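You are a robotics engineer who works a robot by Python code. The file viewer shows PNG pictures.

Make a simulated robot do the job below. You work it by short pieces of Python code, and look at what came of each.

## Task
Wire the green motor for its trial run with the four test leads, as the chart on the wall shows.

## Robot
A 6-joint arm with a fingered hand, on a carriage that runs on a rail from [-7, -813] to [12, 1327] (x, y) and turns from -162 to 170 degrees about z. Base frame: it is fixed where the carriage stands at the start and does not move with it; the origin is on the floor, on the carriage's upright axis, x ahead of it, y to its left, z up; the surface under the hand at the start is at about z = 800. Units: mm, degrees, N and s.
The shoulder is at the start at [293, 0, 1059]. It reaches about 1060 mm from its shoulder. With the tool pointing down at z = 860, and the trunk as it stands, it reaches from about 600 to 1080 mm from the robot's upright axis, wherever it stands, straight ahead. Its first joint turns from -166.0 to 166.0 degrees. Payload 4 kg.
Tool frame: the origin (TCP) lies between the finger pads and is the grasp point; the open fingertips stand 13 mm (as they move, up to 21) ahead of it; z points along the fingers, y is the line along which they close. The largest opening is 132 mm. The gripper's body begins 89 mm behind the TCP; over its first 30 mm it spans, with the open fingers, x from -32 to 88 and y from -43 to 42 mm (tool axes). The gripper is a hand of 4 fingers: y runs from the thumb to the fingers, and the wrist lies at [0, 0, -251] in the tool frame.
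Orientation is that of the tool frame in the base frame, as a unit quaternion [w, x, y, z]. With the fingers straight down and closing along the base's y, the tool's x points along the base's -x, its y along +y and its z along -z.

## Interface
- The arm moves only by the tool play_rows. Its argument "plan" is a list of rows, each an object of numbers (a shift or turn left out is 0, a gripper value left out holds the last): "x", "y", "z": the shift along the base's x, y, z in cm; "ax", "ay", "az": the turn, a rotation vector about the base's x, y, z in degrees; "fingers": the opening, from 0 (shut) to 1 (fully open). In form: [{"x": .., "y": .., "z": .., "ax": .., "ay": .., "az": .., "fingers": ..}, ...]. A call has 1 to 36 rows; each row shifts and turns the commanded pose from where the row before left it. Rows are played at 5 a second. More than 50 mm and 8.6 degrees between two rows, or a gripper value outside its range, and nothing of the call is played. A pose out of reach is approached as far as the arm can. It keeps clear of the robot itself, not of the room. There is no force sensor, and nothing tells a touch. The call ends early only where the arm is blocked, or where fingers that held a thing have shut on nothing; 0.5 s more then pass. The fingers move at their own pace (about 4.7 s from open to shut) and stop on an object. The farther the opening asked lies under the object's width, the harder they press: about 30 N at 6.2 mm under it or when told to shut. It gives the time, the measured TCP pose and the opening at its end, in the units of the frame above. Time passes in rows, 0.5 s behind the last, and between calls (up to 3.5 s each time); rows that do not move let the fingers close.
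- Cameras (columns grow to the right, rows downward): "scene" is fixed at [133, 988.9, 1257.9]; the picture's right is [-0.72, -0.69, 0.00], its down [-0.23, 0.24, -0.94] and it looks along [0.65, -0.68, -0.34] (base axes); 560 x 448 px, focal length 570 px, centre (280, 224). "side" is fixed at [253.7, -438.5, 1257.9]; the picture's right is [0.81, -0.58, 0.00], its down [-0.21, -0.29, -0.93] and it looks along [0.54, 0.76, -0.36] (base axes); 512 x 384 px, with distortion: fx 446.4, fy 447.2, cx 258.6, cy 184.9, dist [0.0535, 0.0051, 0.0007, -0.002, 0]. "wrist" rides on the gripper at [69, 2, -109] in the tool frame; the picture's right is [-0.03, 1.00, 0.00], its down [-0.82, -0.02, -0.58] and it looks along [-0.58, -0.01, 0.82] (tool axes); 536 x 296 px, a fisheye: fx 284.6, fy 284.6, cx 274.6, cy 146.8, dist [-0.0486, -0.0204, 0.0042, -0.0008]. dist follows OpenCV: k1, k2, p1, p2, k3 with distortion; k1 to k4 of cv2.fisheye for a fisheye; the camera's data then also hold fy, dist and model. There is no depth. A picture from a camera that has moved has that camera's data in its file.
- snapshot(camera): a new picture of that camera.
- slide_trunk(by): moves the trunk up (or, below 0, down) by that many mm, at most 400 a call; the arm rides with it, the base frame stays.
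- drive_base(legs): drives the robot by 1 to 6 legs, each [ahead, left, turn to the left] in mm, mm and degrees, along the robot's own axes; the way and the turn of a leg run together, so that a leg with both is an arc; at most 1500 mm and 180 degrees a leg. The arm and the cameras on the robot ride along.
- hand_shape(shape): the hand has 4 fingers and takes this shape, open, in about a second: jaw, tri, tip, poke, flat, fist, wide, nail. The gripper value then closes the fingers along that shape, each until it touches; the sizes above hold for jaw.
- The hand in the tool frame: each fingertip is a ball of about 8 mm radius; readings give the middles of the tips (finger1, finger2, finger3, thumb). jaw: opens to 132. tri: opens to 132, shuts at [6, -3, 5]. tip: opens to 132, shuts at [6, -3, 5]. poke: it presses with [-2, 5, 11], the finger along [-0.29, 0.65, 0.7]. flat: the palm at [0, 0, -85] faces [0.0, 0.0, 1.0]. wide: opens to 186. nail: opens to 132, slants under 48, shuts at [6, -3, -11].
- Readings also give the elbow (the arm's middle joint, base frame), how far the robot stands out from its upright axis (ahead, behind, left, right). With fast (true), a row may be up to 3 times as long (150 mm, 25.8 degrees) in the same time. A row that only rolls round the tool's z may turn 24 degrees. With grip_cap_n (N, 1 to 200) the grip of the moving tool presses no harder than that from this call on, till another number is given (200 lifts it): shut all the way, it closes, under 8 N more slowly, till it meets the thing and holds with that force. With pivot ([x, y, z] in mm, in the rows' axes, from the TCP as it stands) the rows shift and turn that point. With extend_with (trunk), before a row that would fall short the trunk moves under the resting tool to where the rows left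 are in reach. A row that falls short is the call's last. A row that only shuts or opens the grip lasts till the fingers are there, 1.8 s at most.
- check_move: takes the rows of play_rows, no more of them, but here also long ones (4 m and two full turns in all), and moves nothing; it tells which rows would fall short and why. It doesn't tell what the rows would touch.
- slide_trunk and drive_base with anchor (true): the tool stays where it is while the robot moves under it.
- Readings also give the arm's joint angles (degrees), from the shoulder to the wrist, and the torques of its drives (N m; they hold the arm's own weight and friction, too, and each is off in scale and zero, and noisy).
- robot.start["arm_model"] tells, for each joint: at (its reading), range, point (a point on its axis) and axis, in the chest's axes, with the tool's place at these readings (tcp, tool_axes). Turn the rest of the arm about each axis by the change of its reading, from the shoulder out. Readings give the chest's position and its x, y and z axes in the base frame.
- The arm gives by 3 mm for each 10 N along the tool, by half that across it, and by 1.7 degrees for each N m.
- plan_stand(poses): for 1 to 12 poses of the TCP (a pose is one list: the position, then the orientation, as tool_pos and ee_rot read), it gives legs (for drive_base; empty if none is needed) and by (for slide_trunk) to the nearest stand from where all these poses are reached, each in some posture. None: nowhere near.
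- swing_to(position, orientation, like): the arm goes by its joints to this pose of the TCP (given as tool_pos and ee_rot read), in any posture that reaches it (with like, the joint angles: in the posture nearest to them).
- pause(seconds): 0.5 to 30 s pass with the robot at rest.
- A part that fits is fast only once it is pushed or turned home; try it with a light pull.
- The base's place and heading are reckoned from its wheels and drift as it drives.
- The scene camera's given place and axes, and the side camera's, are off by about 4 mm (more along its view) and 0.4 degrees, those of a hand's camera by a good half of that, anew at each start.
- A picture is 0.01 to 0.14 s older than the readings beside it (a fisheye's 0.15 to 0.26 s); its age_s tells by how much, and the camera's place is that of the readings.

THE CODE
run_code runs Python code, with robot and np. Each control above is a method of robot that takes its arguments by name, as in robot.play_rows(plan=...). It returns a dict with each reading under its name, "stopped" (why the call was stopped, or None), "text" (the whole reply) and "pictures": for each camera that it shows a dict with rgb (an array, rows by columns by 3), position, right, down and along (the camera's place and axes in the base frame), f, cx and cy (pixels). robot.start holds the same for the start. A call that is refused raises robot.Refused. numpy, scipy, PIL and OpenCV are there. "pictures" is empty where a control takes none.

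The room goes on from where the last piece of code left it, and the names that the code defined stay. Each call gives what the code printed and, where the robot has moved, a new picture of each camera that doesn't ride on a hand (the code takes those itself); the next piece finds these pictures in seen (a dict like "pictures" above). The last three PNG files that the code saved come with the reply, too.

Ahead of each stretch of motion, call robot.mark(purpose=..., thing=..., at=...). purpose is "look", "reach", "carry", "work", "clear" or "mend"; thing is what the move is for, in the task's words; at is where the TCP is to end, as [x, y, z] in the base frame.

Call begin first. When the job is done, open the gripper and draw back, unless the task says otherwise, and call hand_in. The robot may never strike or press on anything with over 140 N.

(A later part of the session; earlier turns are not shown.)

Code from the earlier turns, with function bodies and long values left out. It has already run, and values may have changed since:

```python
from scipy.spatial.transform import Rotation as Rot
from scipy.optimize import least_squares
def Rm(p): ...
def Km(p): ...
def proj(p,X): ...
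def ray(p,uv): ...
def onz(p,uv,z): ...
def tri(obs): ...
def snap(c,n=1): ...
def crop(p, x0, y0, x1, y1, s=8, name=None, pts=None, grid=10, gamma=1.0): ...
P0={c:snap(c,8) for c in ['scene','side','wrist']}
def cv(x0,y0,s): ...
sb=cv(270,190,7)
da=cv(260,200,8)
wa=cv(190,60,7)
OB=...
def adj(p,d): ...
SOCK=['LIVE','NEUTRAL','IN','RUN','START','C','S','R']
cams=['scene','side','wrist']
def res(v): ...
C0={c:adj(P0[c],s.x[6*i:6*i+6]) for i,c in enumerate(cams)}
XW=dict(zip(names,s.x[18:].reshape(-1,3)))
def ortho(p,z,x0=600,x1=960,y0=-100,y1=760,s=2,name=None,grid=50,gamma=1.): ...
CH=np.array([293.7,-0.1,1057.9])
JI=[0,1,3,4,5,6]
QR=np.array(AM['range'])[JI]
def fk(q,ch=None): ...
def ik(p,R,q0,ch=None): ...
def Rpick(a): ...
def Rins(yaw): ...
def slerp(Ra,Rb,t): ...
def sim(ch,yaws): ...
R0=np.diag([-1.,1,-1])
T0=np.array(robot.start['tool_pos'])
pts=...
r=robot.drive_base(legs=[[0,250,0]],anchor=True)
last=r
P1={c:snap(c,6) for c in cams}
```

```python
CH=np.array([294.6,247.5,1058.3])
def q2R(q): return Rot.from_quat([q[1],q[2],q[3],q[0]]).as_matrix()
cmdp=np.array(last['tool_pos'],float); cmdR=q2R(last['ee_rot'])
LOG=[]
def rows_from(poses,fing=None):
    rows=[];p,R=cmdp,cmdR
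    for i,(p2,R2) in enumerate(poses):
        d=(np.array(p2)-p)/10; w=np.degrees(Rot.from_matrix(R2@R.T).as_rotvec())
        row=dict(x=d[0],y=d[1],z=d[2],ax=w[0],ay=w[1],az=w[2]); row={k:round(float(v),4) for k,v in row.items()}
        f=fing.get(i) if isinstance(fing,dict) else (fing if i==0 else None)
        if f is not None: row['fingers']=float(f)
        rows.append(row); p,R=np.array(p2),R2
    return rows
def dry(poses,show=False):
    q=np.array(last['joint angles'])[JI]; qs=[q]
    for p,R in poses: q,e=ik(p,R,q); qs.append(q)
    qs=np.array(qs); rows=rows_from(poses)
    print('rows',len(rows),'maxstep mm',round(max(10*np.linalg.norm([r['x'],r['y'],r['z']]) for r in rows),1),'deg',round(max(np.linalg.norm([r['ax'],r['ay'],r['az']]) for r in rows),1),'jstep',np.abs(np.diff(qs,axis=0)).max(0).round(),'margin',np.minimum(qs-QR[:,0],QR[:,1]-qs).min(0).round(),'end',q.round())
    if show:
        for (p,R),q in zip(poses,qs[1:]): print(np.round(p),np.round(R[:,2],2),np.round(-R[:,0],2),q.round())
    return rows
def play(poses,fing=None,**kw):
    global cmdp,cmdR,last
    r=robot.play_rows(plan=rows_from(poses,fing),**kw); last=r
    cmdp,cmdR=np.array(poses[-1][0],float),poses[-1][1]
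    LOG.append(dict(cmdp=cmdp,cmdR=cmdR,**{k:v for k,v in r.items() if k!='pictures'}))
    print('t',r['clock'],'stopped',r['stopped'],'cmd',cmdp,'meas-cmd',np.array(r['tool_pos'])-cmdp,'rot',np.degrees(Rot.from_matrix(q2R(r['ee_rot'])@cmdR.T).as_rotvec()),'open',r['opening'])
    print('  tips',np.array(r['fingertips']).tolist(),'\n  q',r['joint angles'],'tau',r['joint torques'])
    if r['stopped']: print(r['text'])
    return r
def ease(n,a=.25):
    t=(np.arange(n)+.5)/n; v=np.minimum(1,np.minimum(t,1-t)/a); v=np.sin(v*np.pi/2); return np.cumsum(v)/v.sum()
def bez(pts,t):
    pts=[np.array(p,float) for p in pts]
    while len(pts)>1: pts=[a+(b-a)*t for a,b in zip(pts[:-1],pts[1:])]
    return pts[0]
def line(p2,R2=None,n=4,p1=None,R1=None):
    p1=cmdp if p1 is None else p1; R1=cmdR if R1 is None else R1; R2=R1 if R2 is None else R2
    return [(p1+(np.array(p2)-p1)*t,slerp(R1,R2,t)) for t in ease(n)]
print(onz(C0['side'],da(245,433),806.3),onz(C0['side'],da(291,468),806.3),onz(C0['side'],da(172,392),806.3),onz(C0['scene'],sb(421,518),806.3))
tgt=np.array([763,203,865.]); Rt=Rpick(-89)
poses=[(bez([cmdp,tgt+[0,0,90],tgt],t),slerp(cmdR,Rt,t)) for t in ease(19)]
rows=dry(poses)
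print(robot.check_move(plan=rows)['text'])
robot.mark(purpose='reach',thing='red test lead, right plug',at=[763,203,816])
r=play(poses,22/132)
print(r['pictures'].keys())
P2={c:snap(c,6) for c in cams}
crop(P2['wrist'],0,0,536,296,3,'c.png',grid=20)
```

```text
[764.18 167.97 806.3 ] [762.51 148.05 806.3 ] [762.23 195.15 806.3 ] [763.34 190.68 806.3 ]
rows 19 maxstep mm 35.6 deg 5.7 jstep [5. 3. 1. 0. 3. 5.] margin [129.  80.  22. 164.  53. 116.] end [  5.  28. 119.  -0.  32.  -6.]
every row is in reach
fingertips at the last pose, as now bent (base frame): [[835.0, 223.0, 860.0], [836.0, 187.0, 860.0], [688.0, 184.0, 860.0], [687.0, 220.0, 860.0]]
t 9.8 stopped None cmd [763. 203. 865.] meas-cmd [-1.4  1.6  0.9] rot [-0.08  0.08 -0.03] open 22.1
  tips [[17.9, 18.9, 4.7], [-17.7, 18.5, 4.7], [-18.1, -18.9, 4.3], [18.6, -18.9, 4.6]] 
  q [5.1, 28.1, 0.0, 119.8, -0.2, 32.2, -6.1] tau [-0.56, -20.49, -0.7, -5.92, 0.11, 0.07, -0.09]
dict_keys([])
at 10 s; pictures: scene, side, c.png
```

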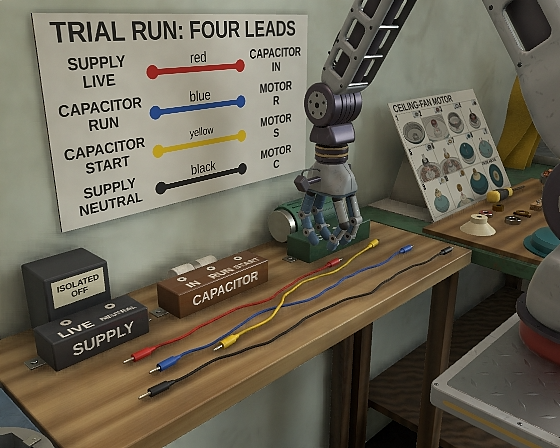

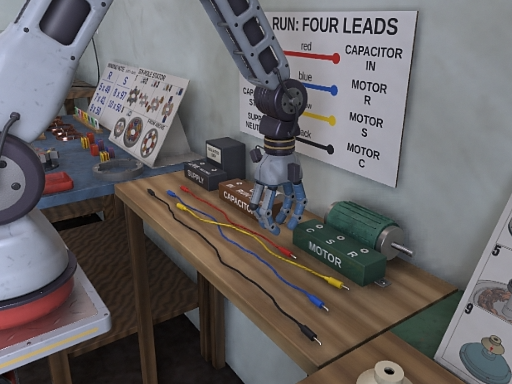

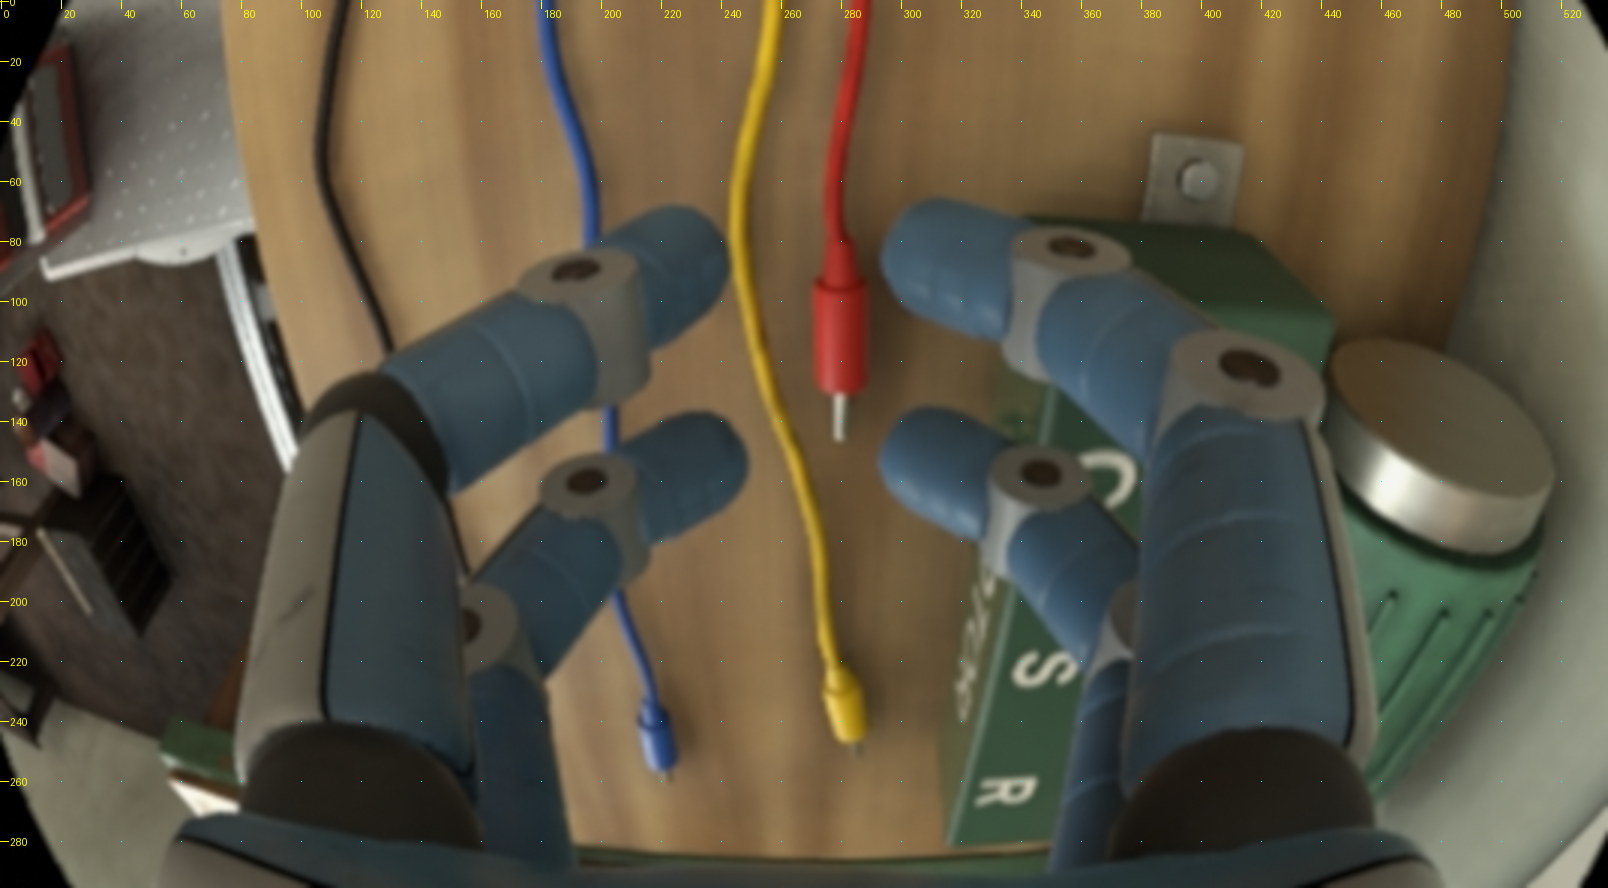

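```python
def cam_in_tool(p,pos,R): return dict(p,position=R.T@(p['position']-pos),right=R.T@p['right'],down=R.T@p['down'],along=R.T@p['along'])
np.set_printoptions(precision=4)
for p,pos,R in [(P0['wrist'],T0,R0),(P1['wrist'],np.array([594.1,452.8,1089.6]),q2R([0,.001,1,0])),(P2['wrist'],np.array(last['tool_pos']),q2R(last['ee_rot']))]:
    w=cam_in_tool(p,pos,R); print(w['position'],w['right'],w['down'],w['along'])
np.set_printoptions(precision=2)
def onplane(p,uv,n,d):
    r_=ray(p,uv); n=np.array(n,float); return p['position']+r_*(d-n@p['position'])/(n@r_)
for uv,x in [((1072/3,247/3),27),((1249/3,368/3),27),((575/3,270/3),27),((1041/3,473/3),-9),((587/3,481/3),-9),((465/3,627/3),-9)]:
    print(onplane(w,uv,[1,0,0],x))
crop(P2['wrist'],190,50,360,200,8,'a.png',pts=proj(w,last['fingertips']))
tp=np.array(last['tool_pos']);tR=q2R(last['ee_rot'])
tips=[tp+tR@np.array(t) for t in last['fingertips']]
crop(P2['side'],235,140,330,270,9,'b.png',pts=proj(C0['side'],tips))
crop(P2['scene'],285,160,380,280,9,'c.png',pts=proj(C0['scene'],tips))
print(onz(P2['wrist'],(279.3,146.5),806.3),onz(P2['wrist'],(279.7,130.7),812.3),onz(P2['wrist'],(280,96),812.3),onz(P2['wrist'],(279.3,79),806.3))
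print(last['text'])
```

```text
[  70.7    2.9 -110. ] [-0.0244  0.9997  0.0014] [-0.8164 -0.019  -0.5772] [-0.577  -0.0152  0.8166]
[  71.8059    2.8564 -109.4   ] [-0.0263  0.9997 -0.0003] [-0.8162 -0.0217 -0.5772] [-0.577  -0.0149  0.8166]
[  69.8497    0.2318 -109.6985] [-0.0237  0.9997  0.0005] [-0.816  -0.0191 -0.5778] [-0.5776 -0.014   0.8162]
[27.   32.94 -4.73]
[ 27.    45.46 -37.04]
[ 27.   -33.72  -9.08]
[-9.   31.76 -8.06]
[ -9.   -38.62  -8.02]
[ -9.   -49.39 -39.65]
[763.11 154.72 806.3 ] [763.27 172.08 812.3 ] [763.4  198.03 812.3 ] [763.03 207.3  806.3 ]
clock: 9.8
tool_pos: [761.6, 204.6, 865.9]
ee_rot: [0.0, 0.701, 0.713, -0.001]
opening: 22.1
shape: jaw
fingertips: [[17.9, 18.9, 4.7], [-17.7, 18.5, 4.7], [-18.1, -18.9, 4.3], [18.6, -18.9, 4.6]]
joint angles: [5.1, 28.1, 0.0, 119.8, -0.2, 32.2, -6.1]
joint torques: [-0.56, -20.49, -0.7, -5.92, 0.11, 0.07, -0.09]
elbow: [529.1, 225.4, 1416.7]
joints allow a turn about the tool's z of: [180.0, -160.0]
trunk travel left (down, up): [-374.0, 254.0]
robot x, y, heading: [4.6, 246.1, -0.0]
stands out: [819.0, 300.0, 1310.0, 1292.0]
chest position: [294.6, 248.0, 1058.9]
chest axes: [[1.0, -0.0024, 0.0], [0.0024, 1.0, 0.0], [0.0, 0.0, 1.0]]
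at 10 s; pictures: a.png, b.png, c.png
```

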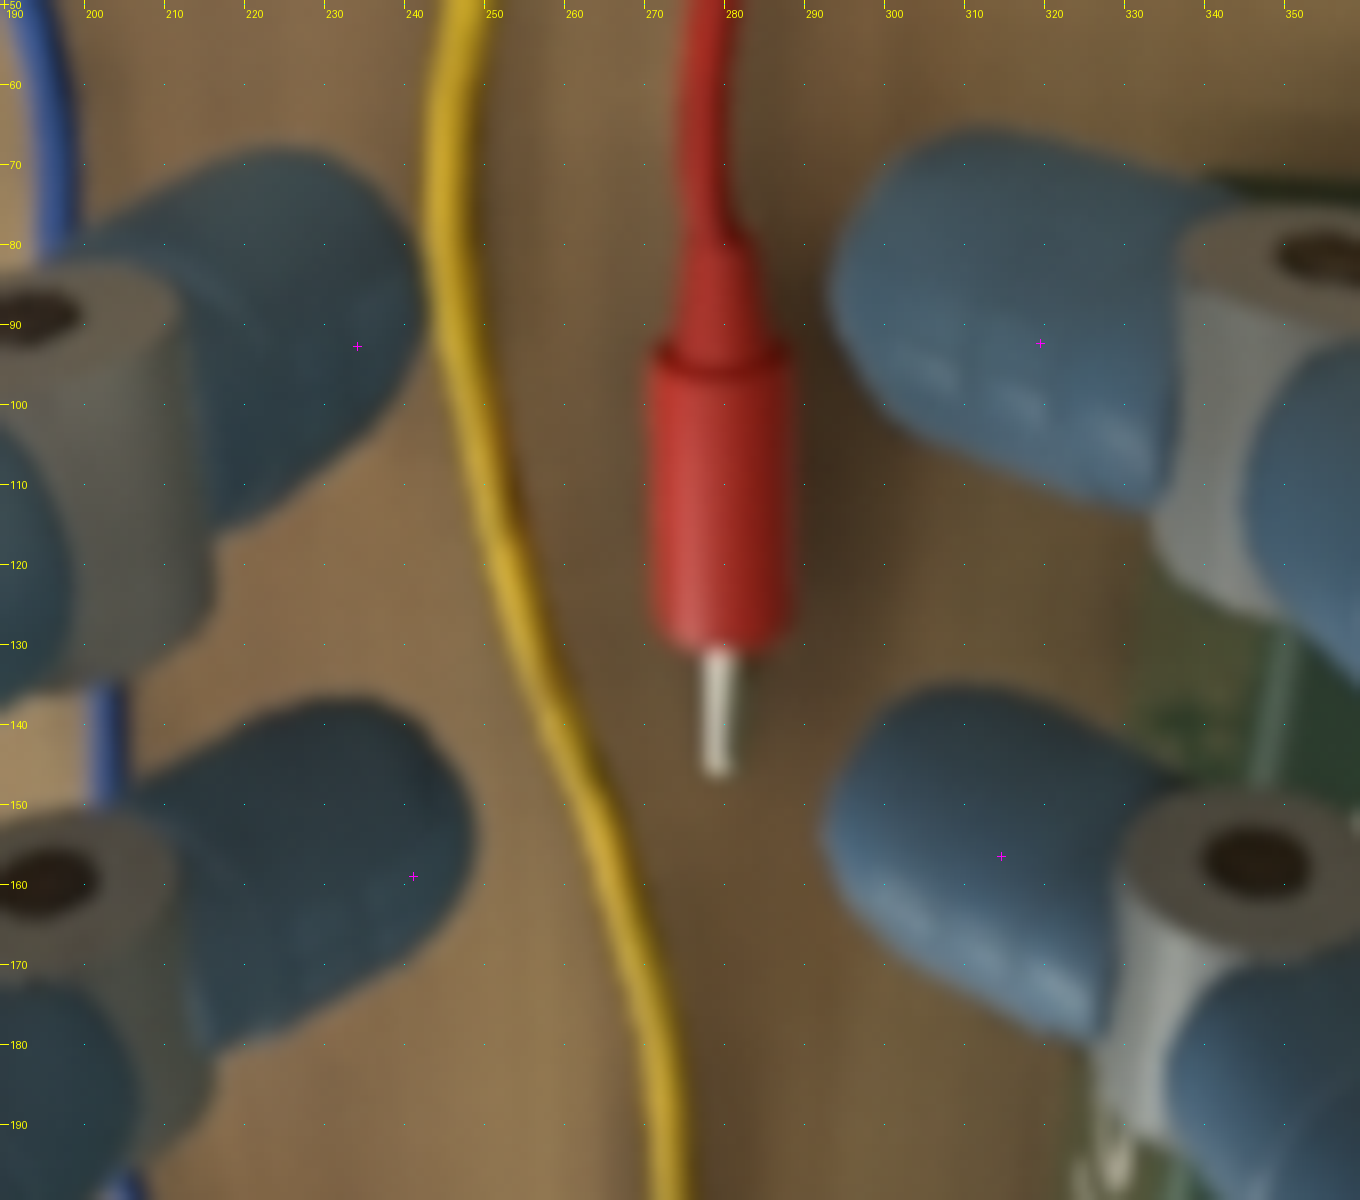

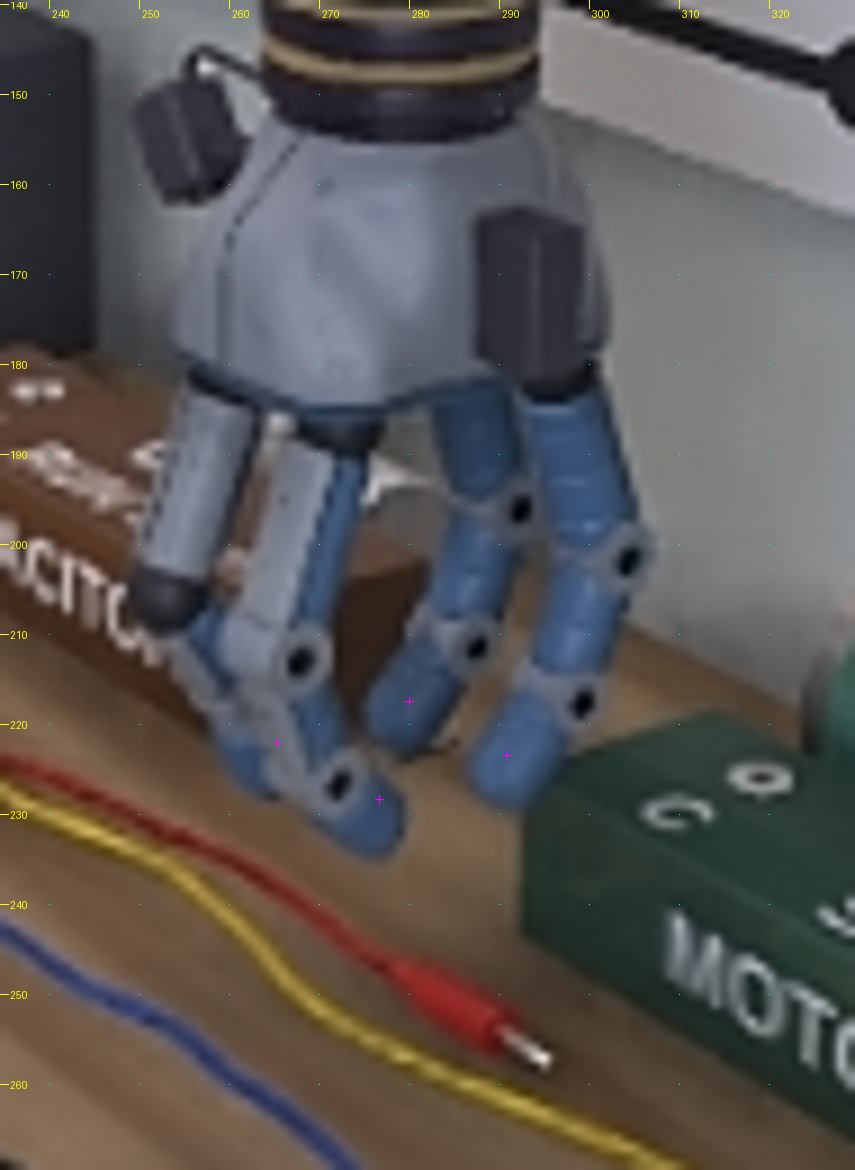

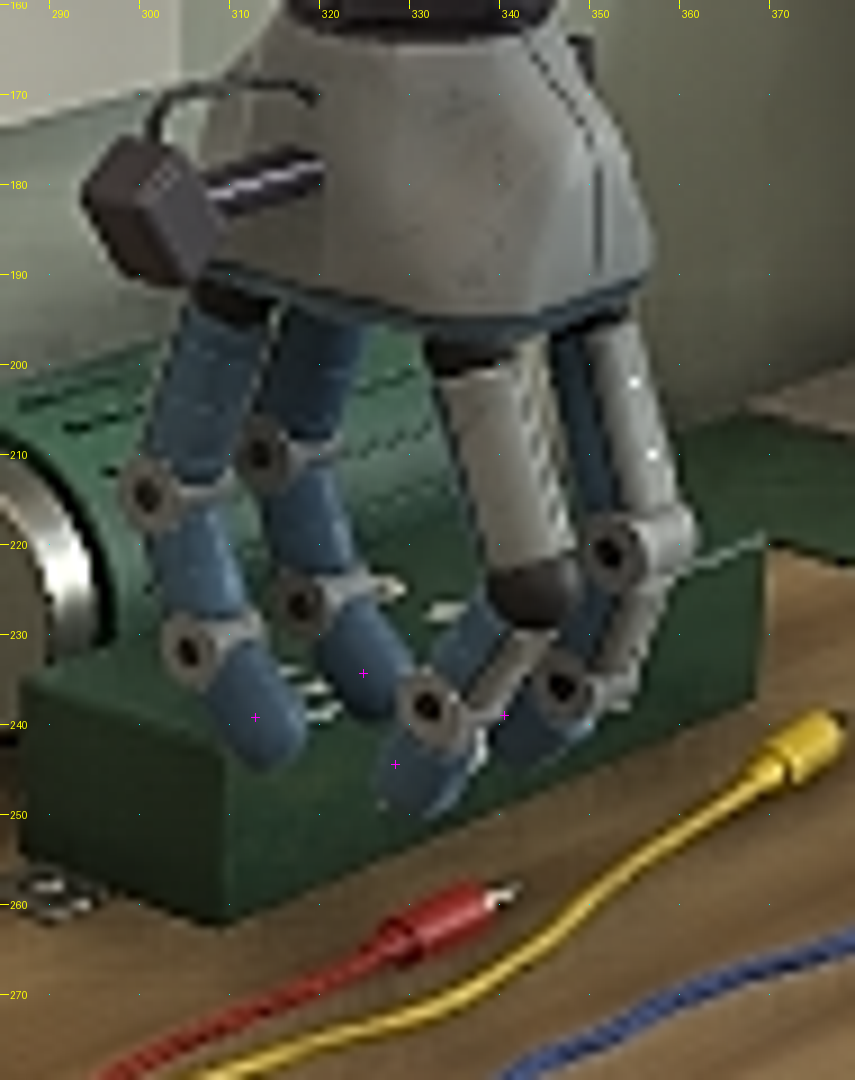

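```python
crop(P2['wrist'],300,30,470,290,5,'a.png',gamma=.7)
crop(P2['side'],265,205,335,262,16,'b.png',gamma=.7,grid=5)
crop(P0['scene'],275,222,350,275,16,'c.png',gamma=.7,grid=5)
print(P2['wrist']['position'])
```

```text
[760.8 274.6 975.5]
at 10 s; pictures: a.png, b.png, c.png
```

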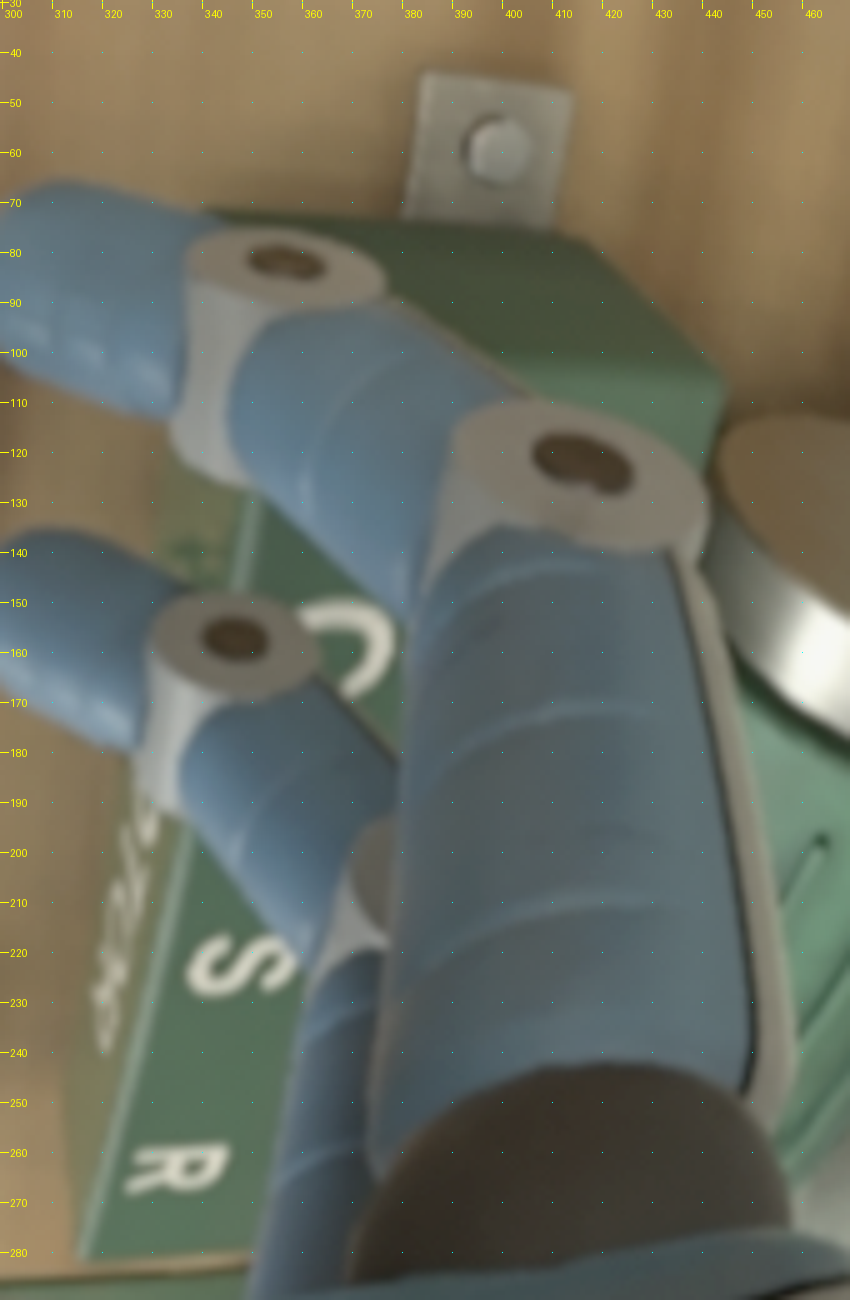

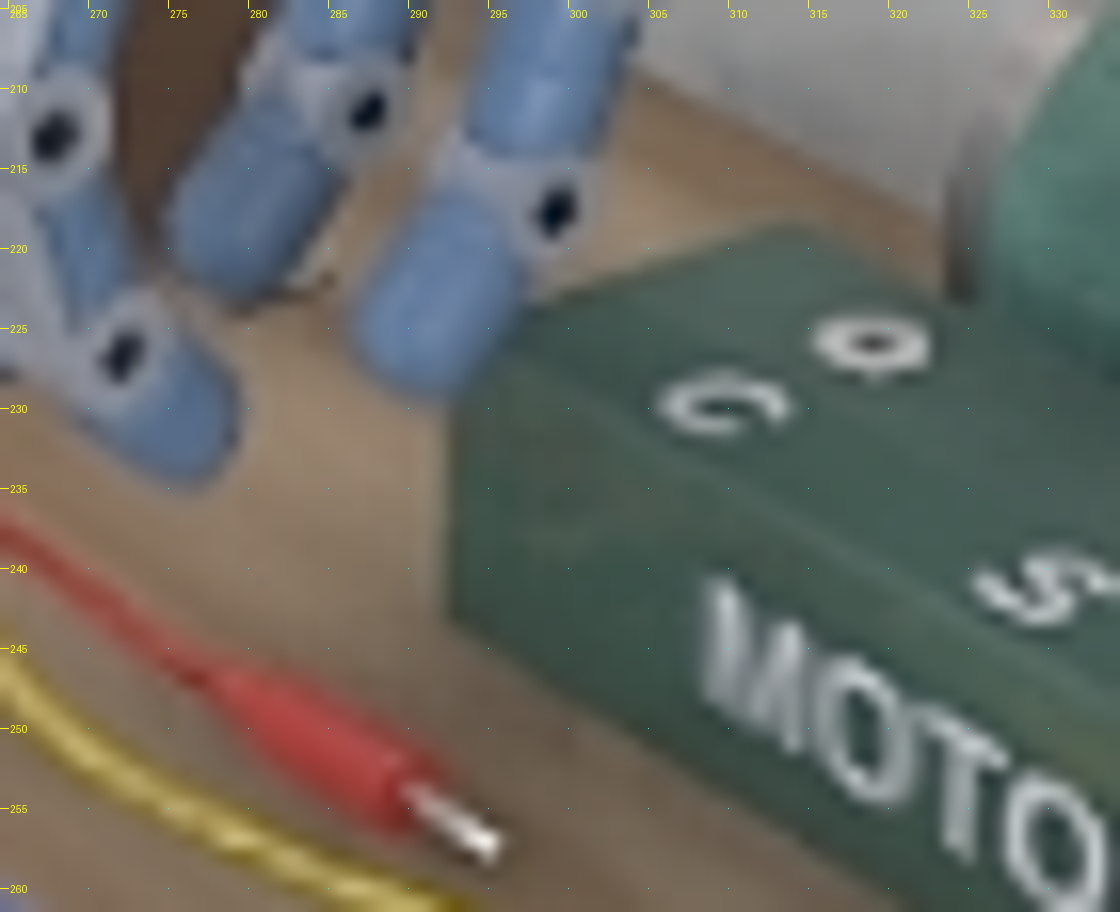

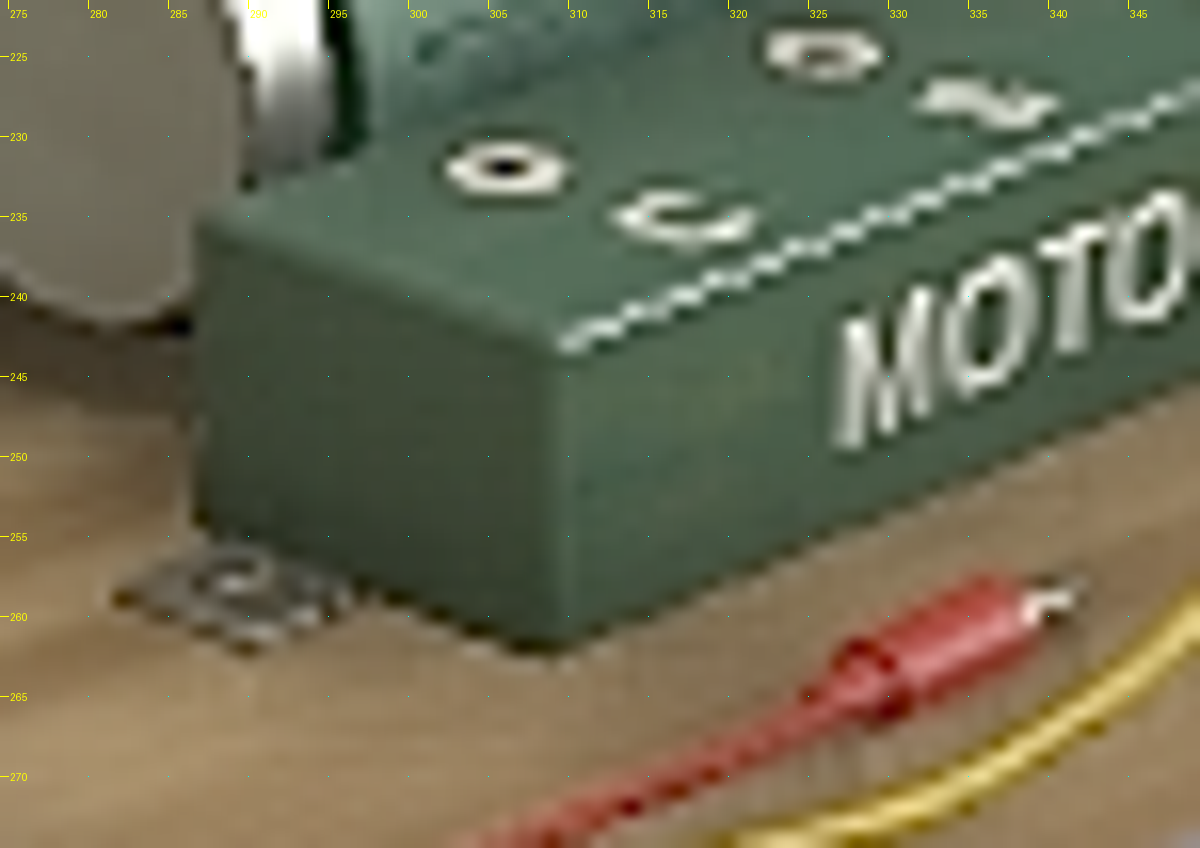

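```python
c0=np.array([70,2.3,-109.3]); Rc0=Rm(dict(right=[-0.0243,0.9997,0.0008],down=[-0.8163,-0.0193,-0.5773],along=[-0.5771,-0.0148,0.8165]))
WT0=dict(P0['wrist'],position=c0,right=Rc0[0],down=Rc0[1],along=Rc0[2]); WT0.pop('rgb')
def tool_of(pw):
    R=Rm(pw).T@Rc0; return pw['position']-R@c0,R
def to_world(w,pos,R,rgb=None): return dict(w,position=pos+R@w['position'],right=R@w['right'],down=R@w['down'],along=R@w['along'],rgb=rgb)
STOP={0:P0,1:P1,2:P2}
OBS=[]
for k,o in OB.items():
    for c,uv in o.items(): OBS.append((c,0,k,uv,.2 if k in SOCK else .7))
for k,XY in dict(START=(213,856),RUN=(464,856.5),IN=(722,854),NEUTRAL=(1248,838)).items(): OBS.append(('wrist',1,k,wa(*XY),.2))
w2=cv(300,30,5); d2=cv(265,205,16); s2=cv(275,222,16)
OBS+=[('wrist',2,'motBLt',w2(729,380),1.5),('side',0,'motBLt',d2(800,222),.7),('scene',0,'motBLt',s2(194,218),.7),
('wrist',2,'motBLb',w2(586,235),1.5),('scene',0,'motBLb',s2(194,522),.7),
('wrist',2,'motFRt',w2(81,1260),1.),
('wrist',2,'mt1',w2(422,71),.7),('scene',0,'mt1',s2(245,652),.6),('wrist',2,'mt2',w2(575,91),.7),('scene',0,'mt2',s2(108,594),.6),
('wrist',2,'letS',w2(241,965),1),('side',0,'letS',da(563,333),.4),('scene',0,'letS',s2(985,103),.4),
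('wrist',2,'redRtip',(279.1,146.2),.7),('side',0,'redRtip',d2(496,848),.5),
('wrist',2,'redRrear',(279.2,90.5),3),('scene',0,'redRrear',s2(874,681),.5)]
w0=cv(40,50,3); s0=cv(240,0,7); s2=cv(285,160,9); d2=cv(235,140,9); wf=cv(0,0,3)
# hand marks: (pair x sign, side y sign, joint set, disc side)
H=lambda a,b,j,s:('H',a,b,j,s)
OBS+=[('wrist',0,H(1,-1,'d132',1),w0(188,152),1),('wrist',0,H(-1,-1,'d132',1),w0(261,354),1),('wrist',0,H(1,1,'d132',1),w0(1195,129),1),('wrist',0,H(1,1,'m132',1),w0(1247,251),1)]
OBS+=[('scene',0,H(a,b,j,1),s0(*XY),.4) for a,b,j,XY in [(-1,1,'m132',(218,875)),(1,1,'m132',(380,901)),(-1,1,'d132',(168,1071)),(1,1,'d132',(326,1106)),(-1,-1,'m132',(660,793)),(-1,-1,'d132',(690,955)),(1,-1,'d132',(849,979))]]
OBS+=[('scene',2,H(a,b,j,1),s2(*XY),.3) for a,b,j,XY in [(1,1,'m22',(147,495)),(-1,1,'m22',(261,454)),(1,1,'d22',(188,650)),(-1,1,'d22',(298,605)),(1,-1,'d22',(428,706)),(-1,-1,'d22',(562,686)),(-1,-1,'m22',(608,551))]]
OBS+=[('side',2,H(a,b,j,-1),d2(*XY),.3) for a,b,j,XY in [(1,1,'m22',(520,510)),(-1,1,'m22',(628,559)),(1,1,'d22',(475,647)),(-1,1,'d22',(582,704)),(-1,-1,'m22',(300,662)),(-1,-1,'d22',(338,783))]]
OBS+=[('wrist',2,H(a,b,j,1),wf(*XY),1) for a,b,j,XY in [(1,1,'d22',(1072,247)),(1,1,'m22',(1249,368)),(1,-1,'d22',(575,270)),(-1,1,'d22',(1041,473)),(-1,-1,'d22',(587,481))]]
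PAR={'scene':np.zeros(6),'side':np.zeros(6),'mount':np.zeros(6),'hw':np.array([10.,11]),'d132':np.array([72.,-15]),'m132':np.array([60.,-45]),'d22':np.array([34.,-10]),'m22':np.array([46.,-40])}
EXTRA=[]
def BA(verbose=True):
    global CF,WT,XW
    for c,st,k,uv,sg in OBS:
        PAR.setdefault(('st',st),np.zeros(6))
        if isinstance(k,str) and k not in PAR: PAR[k]=XW[k].copy() if k in XW else onz(STOP[st][c],uv,820)
    keys=list(PAR); idx=np.cumsum([0]+[len(PAR[k]) for k in keys])
    un=lambda v:{k:v[idx[i]:idx[i+1]] for i,k in enumerate(keys)}
    base={k[1]:tool_of(STOP[k[1]]['wrist']) for k in keys if k[0]=='st'}
    groups={}
    for o in OBS: groups.setdefault((o[0],o[1]),[]).append(o)
    def res(v,rep=False):
        P=un(v); C={c:adj(P0[c],P[c]) for c in ('scene','side')}; w=adj(WT0,P['mount']); r=[]
        T={s:(b[0]+P[('st',s)][:3],Rot.from_rotvec(np.radians(P[('st',s)][3:])).as_matrix()@b[1]) for s,b in base.items()}
        for (c,st),os_ in groups.items():
            cam=to_world(w,*T[st]) if c=='wrist' else C[c]; Xs=[]
            for _,_,k,uv,sg in os_:
                if isinstance(k,str): Xs.append(P[k])
                else:
                    _,a,b,j,s=k; Xs.append(T[st][0]+T[st][1]@np.array([18*a+s*P['hw'][int(j[0]=='m')],b*P[j][0],P[j][1]]))
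            E=proj(cam,Xs)-np.array([o[3] for o in os_]); r+=list((E/np.array([o[4] for o in os_])[:,None]).ravel())
            if rep:
                for o,e in zip(os_,E):
                    if np.abs(e).max()>2*o[4]: print('  big',o[:3],e)
        for c in ('scene','side'): r+=list(P[c]/[4,4,4,.4,.4,.4])
        r+=list(P['mount']/[2.5,2.5,2.5,.25,.25,.25])
        for s in base: r+=list(P[('st',s)]/([3,3,.4,.05,.05,.3] if s==0 else [.4,.4,.4,.05,.05,.05]))
        zs=np.array([P[k][2] for k in SOCK]); r+=list((zs-zs.mean())/.1)
        zb=np.array([P[k][2] for k in keys if isinstance(k,str) and (k.endswith('b') or k=='tabFR')]); r+=list((zb-zb.mean())/.7)
        for o,ty in (('132',73.9),('22',18.9)): r.append((np.hypot(P['d'+o][0]-ty,P['d'+o][1]-4.8)-np.hypot(P['d132'][0]-73.9,P['d132'][1]-4.8))/.2)
        for f in EXTRA: r+=list(f(P))
        return np.array(r)
    s=least_squares(res,np.concatenate([PAR[k] for k in keys]),x_scale='jac',max_nfev=15); PAR.update(un(s.x)); res(s.x,verbose)
    CF={c:adj(P0[c],PAR[c]) for c in ('scene','side')}; WT=adj(WT0,PAR['mount']); XW={k:v for k,v in PAR.items() if isinstance(k,str) and len(v)==3}
    print('cost',s.cost,len(s.fun)-len(s.x))
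BA()
for k,v in PAR.items(): print(k,v)
print(WT['position'],tool_of(P2['wrist'])[0],tool_of(P1['wrist'])[0])
```

```text
big ('wrist', 0, ('H', 1, -1, 'd132', 1)) [2.17 0.03]
  big ('wrist', 2, ('H', 1, -1, 'd22', 1)) [-5.76 -2.51]
  big ('wrist', 2, ('H', -1, -1, 'd22', 1)) [ 4.29 -0.08]
  big ('scene', 2, ('H', 1, -1, 'd22', 1)) [1.7  2.21]
  big ('scene', 2, ('H', -1, -1, 'd22', 1)) [-1.16 -0.81]
  big ('side', 2, ('H', -1, -1, 'd22', -1)) [ 0.76 -0.36]
cost 118.07447287217926 137
scene [-1.71 -2.19 -3.67  0.16  0.18 -0.05]
side [2.1  2.61 2.44 0.03 0.25 0.04]
mount [-2.47 -0.23 -1.51 -0.33  0.01 -0.24]
hw [8.53 8.8 ]
d132 [ 70.38 -16.2 ]
m132 [ 58.31 -47.74]
d22 [ 33.3  -10.92]
m22 [ 45.62 -41.68]
('st', 0) [-0.1  -1.45 -0.11 -0.01 -0.01 -0.05]
LIVE [849.31 682.82 846.33]
NEUTRAL [848.54 613.13 846.3 ]
IN [846.97 480.49 846.33]
RUN [846.19 418.67 846.3 ]
START [845.44 357.04 846.3 ]
C [843.51 171.42 846.33]
S [842.81 109.86 846.31]
R [842.47  47.97 846.31]
redLtip [756.06 650.98 807.07]
redLface [755.38 635.89 808.  ]
blueLtip [710.92 638.47 806.12]
blueLface [710.03 623.95 807.66]
yelLtip [691.78 543.8  806.9 ]
yelLface [691.88 528.12 807.64]
blkLface [672.12 664.14 807.86]
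capFLb [806.77 517.92 802.46]
capFRb [805.3  320.57 802.23]
capFRt [805.34 321.72 844.12]
capFLt [806.84 516.72 843.96]
motFLb [803.05 207.18 802.48]
motFLt [802.67 208.17 843.99]
motFRt [801.62  11.91 845.11]
motFRb [802.02  11.5  802.52]
supFRb [808.19 575.02 802.08]
supFLb [809.19 721.87 802.37]
tabFR [608.81 -83.3  801.64]
towFRt [870.47 598.61 908.58]
towFLt [871.34 693.64 910.27]
towBRt [946.52 598.26 908.8 ]
chartBL [949.58 625.26 942.13]
chartTL [ 950.71  624.89 1260.45]
chartBR [941.65  68.11 941.81]
('st', 1) [-0.01  0.16 -0.07 -0.    0.01  0.03]
('st', 2) [ 0.01 -0.14  0.19  0.02  0.02 -0.03]
motBLt [864.23 207.71 844.18]
motBLb [863.12 208.95 802.45]
mt1 [833.56 230.57 801.38]
mt2 [857.21 230.78 802.27]
letS [815.09 110.19 846.46]
redRtip [764.32 152.16 807.68]
redRrear [763.06 195.27 807.75]
[  67.53    2.07 -110.81] [759.63 204.35 866.34] [ 592.28  453.35 1089.69]
at 10 s; pictures: none, as the robot has not moved
```

```python
O2=[]
for c,st,k,uv,sg in OBS:
    if not isinstance(k,str) and k[2]==-1:
        j=k[3]+('t' if k[1]==1 else 'f'); PAR.setdefault(j,PAR[k[3]].copy()); k=('H',k[1],k[2],j,k[4])
    O2.append((c,st,k,uv,sg))
OBS=O2
BA()
for k in PAR:
    if isinstance(k,str) and (len(PAR[k])!=3 or k in SOCK or k.endswith('b') or 'red' in k): print(k,PAR[k])
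print(WT['position'])
def wcam(pw): return to_world(WT,*tool_of(pw),rgb=pw['rgb'])
def sph(c,w,r=8,n=24):
    d=np.array(c)-w['position']; L=np.linalg.norm(d); d/=L; a=np.cross(d,[0.1,1,0.2]);a/=np.linalg.norm(a);b=np.cross(d,a)
    return [np.array(c)+r*(a*np.cos(t)+b*np.sin(t)) for t in np.linspace(0,2*np.pi,n,endpoint=False)]
crop(P2['wrist'],190,50,360,200,8,'a.png',pts=proj(WT,sum([sph([18*a,18.9*b,4.6],WT) for a in (1,-1) for b in (1,-1)],[])))
W2=wcam(P2['wrist'])
ortho(W2,803.5,715,815,130,290,8,'b.png',10); ortho(W2,807.5,715,815,130,290,8,'c.png',10)
print([onz(W2,uv,843.5) for uv in (w2(250,520),w2(184,840),w2(83,1250))])
```

```text
cost 17.553746848079992 125
scene [ 0.95 -4.25 -2.66  0.15  0.32 -0.02]
side [ 0.74  3.47  2.46 -0.04  0.15 -0.02]
mount [-3.23  1.14 -0.97 -0.08  0.01 -0.18]
hw [8.16 8.86]
d132 [ 69.64 -16.49]
m132 [ 58.33 -48.1 ]
d22 [ 34.44 -10.39]
m22 [ 45.81 -42.1 ]
LIVE [849.43 681.71 846.52]
NEUTRAL [848.59 612.14 846.48]
IN [847.12 479.93 846.52]
RUN [846.42 418.22 846.49]
START [845.75 356.65 846.49]
C [843.85 171.44 846.52]
S [843.21 109.98 846.5 ]
R [842.92  48.16 846.49]
redLtip [756.47 649.82 807.46]
redLface [755.74 634.79 808.44]
capFLb [807.02 517.16 802.73]
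capFRb [805.58 320.13 802.5 ]
motFLb [803.39 207.02 802.75]
motFRb [802.47  11.59 802.76]
supFRb [808.44 574.08 802.35]
supFLb [809.44 720.57 802.61]
motBLb [863.06 208.74 802.71]
redRtip [764.79 152.05 807.83]
redRrear [763.63 195.04 808.19]
d132t [ 70.31 -16.69]
d132f [ 69.06 -16.65]
m132f [ 57.18 -48.54]
d22t [ 28.68 -14.69]
d22f [ 34.69 -10.65]
m22f [ 45.61 -42.43]
[  66.77    3.44 -110.27]
[array([804.31, 186.18, 843.5 ]), array([803.38, 134.65, 843.5 ]), array([802.45,  14.51, 843.5 ])]
at 10 s; pictures: a.png, b.png, c.png
```

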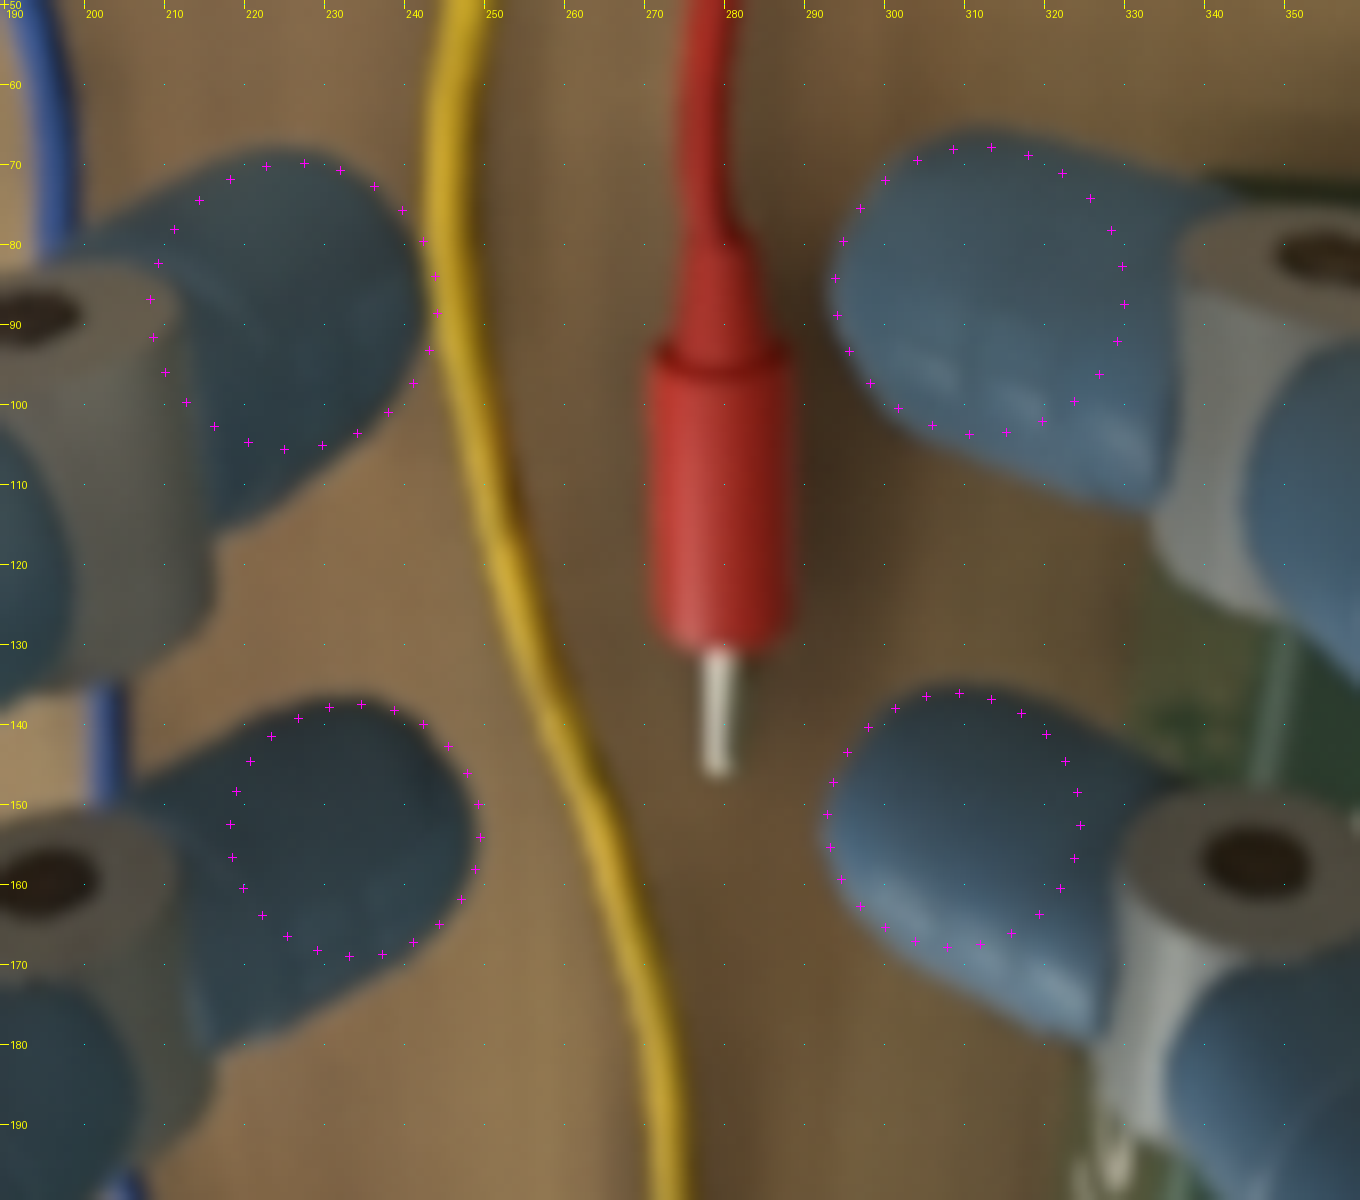

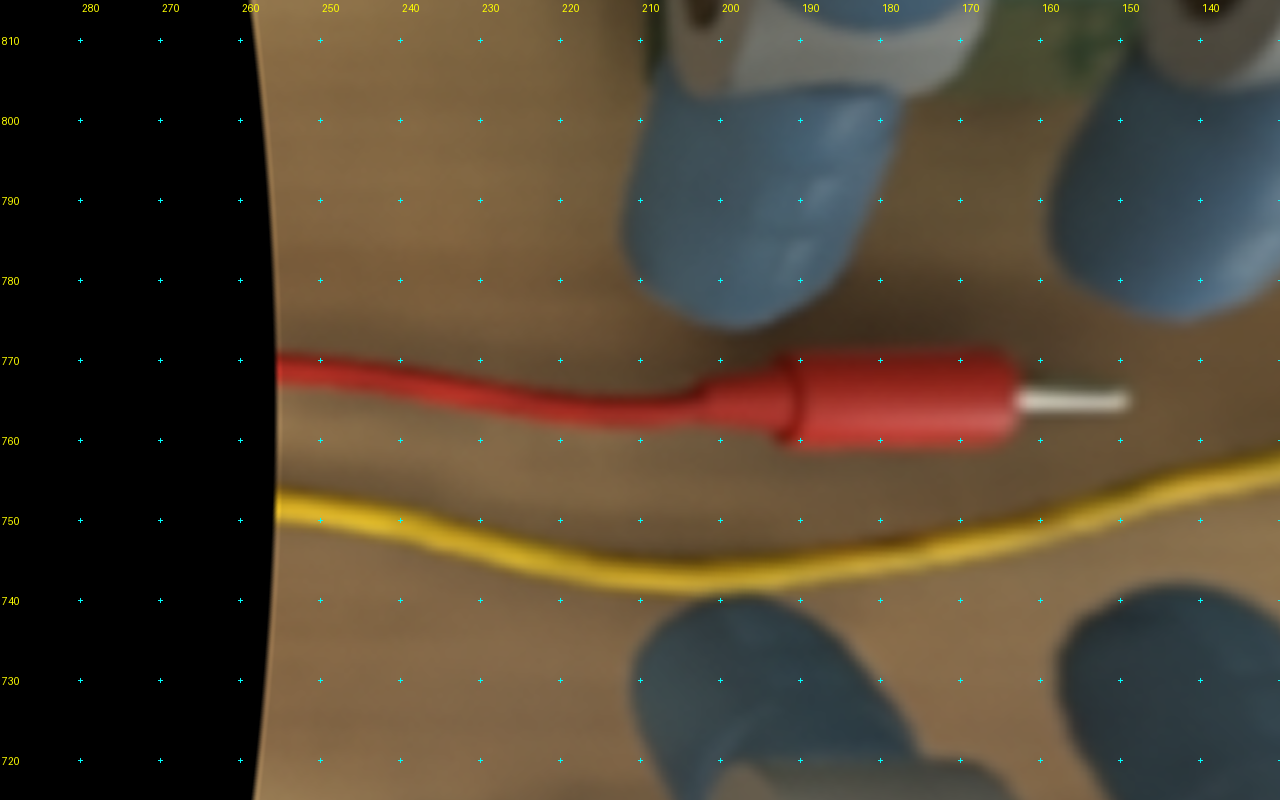

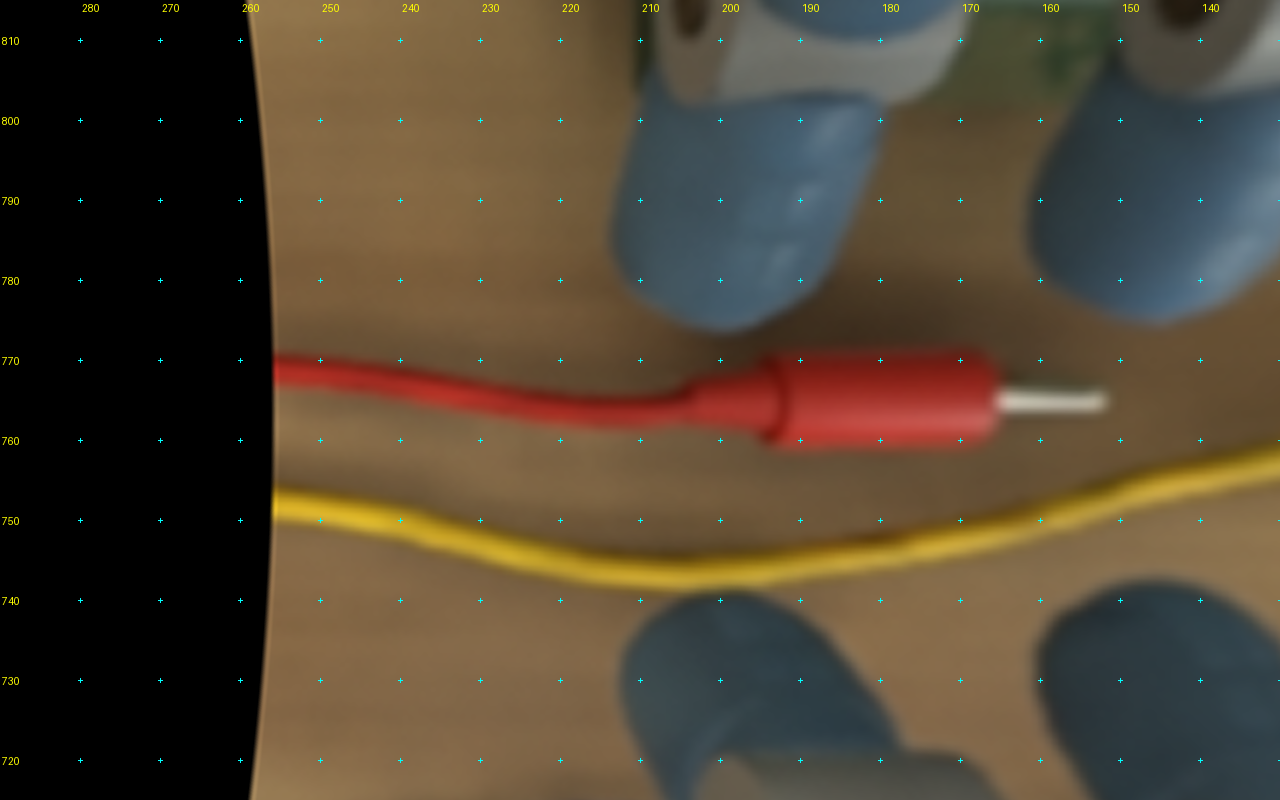

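```python
ZT=802.3
def look(n=5):
    global V,estp,estR,off,offR,W
    V={c:snap(c,n) for c in cams}; estp,estR=tool_of(V['wrist']); off=cmdp-estp; offR=cmdR@estR.T; W=wcam(V['wrist'])
    for c in ('scene','side'): CF[c]['rgb']=V[c]['rgb']
    STOP[len(STOP)]=V
    print('stop',len(STOP)-1,'est',estp,'off',off,'rotoff',np.degrees(Rot.from_matrix(offR).as_rotvec()))
look()
def leanpose(xl,y,h,phi,head,half):
    R=Rot.from_euler('y',-phi,degrees=True).as_matrix()@Rpick(head)
    sg=-1 if head<0 else 1
    return np.array([xl,y,ZT+h])-R@np.array([0,sg*half,4.6]),R
p,R=leanpose(750.7,201,8.7+11,15,-89.7,15)
poses=line(p+off,R,5); dry(poses)
robot.mark(purpose='reach',thing='red test lead, right plug',at=[764,201,819])
play(poses,14/132); look()
def tipsW(): return np.array([estp+estR@np.array(t) for t in last['fingertips']])
print('want',p); print(tipsW())
crop(V['wrist'],150,30,420,230,5,'a.png')
crop(V['side'],245,190,335,275,12,'b.png',gamma=.8)
crop(V['scene'],285,200,375,285,12,'c.png',gamma=.8)
```

```text
stop 3 est [759.63 204.35 866.34] off [ 3.37 -1.35 -1.34] rotoff [ 0.11 -0.06 -0.01]
rows 5 maxstep mm 8.7 deg 3.6 jstep [0. 0. 3. 8. 6. 8.] margin [157.  89.  17. 147.  83. 148.] end [  7.  29. 130.  17.   6. -24.]
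t 11.1 stopped None cmd [767.37 199.73 828.98] meas-cmd [-0.77  0.17 -1.88] rot [-0.16 -0.2  -0.32] open 13.9
  tips [[18.0, 15.4, 5.8], [-18.6, 14.2, 5.1], [-17.7, -15.4, 4.8], [18.0, -15.9, 5.1]] 
  q [6.5, 29.0, 0.0, 130.8, 16.8, 5.4, -23.1] tau [-0.51, -19.93, -0.46, -4.38, 0.18, -0.35, -0.1]
stop 4 est [764.79 200.34 828.72] off [ 2.59 -0.62  0.27] rotoff [0.25 0.19 0.39]
want [764.   201.08 830.33]
[[781.2  218.31 827.05]
 [779.79 181.71 827.62]
 [751.15 182.62 820.15]
 [750.81 218.32 819.53]]
at 11 s; pictures: scene, side, a.png, b.png, c.png
```

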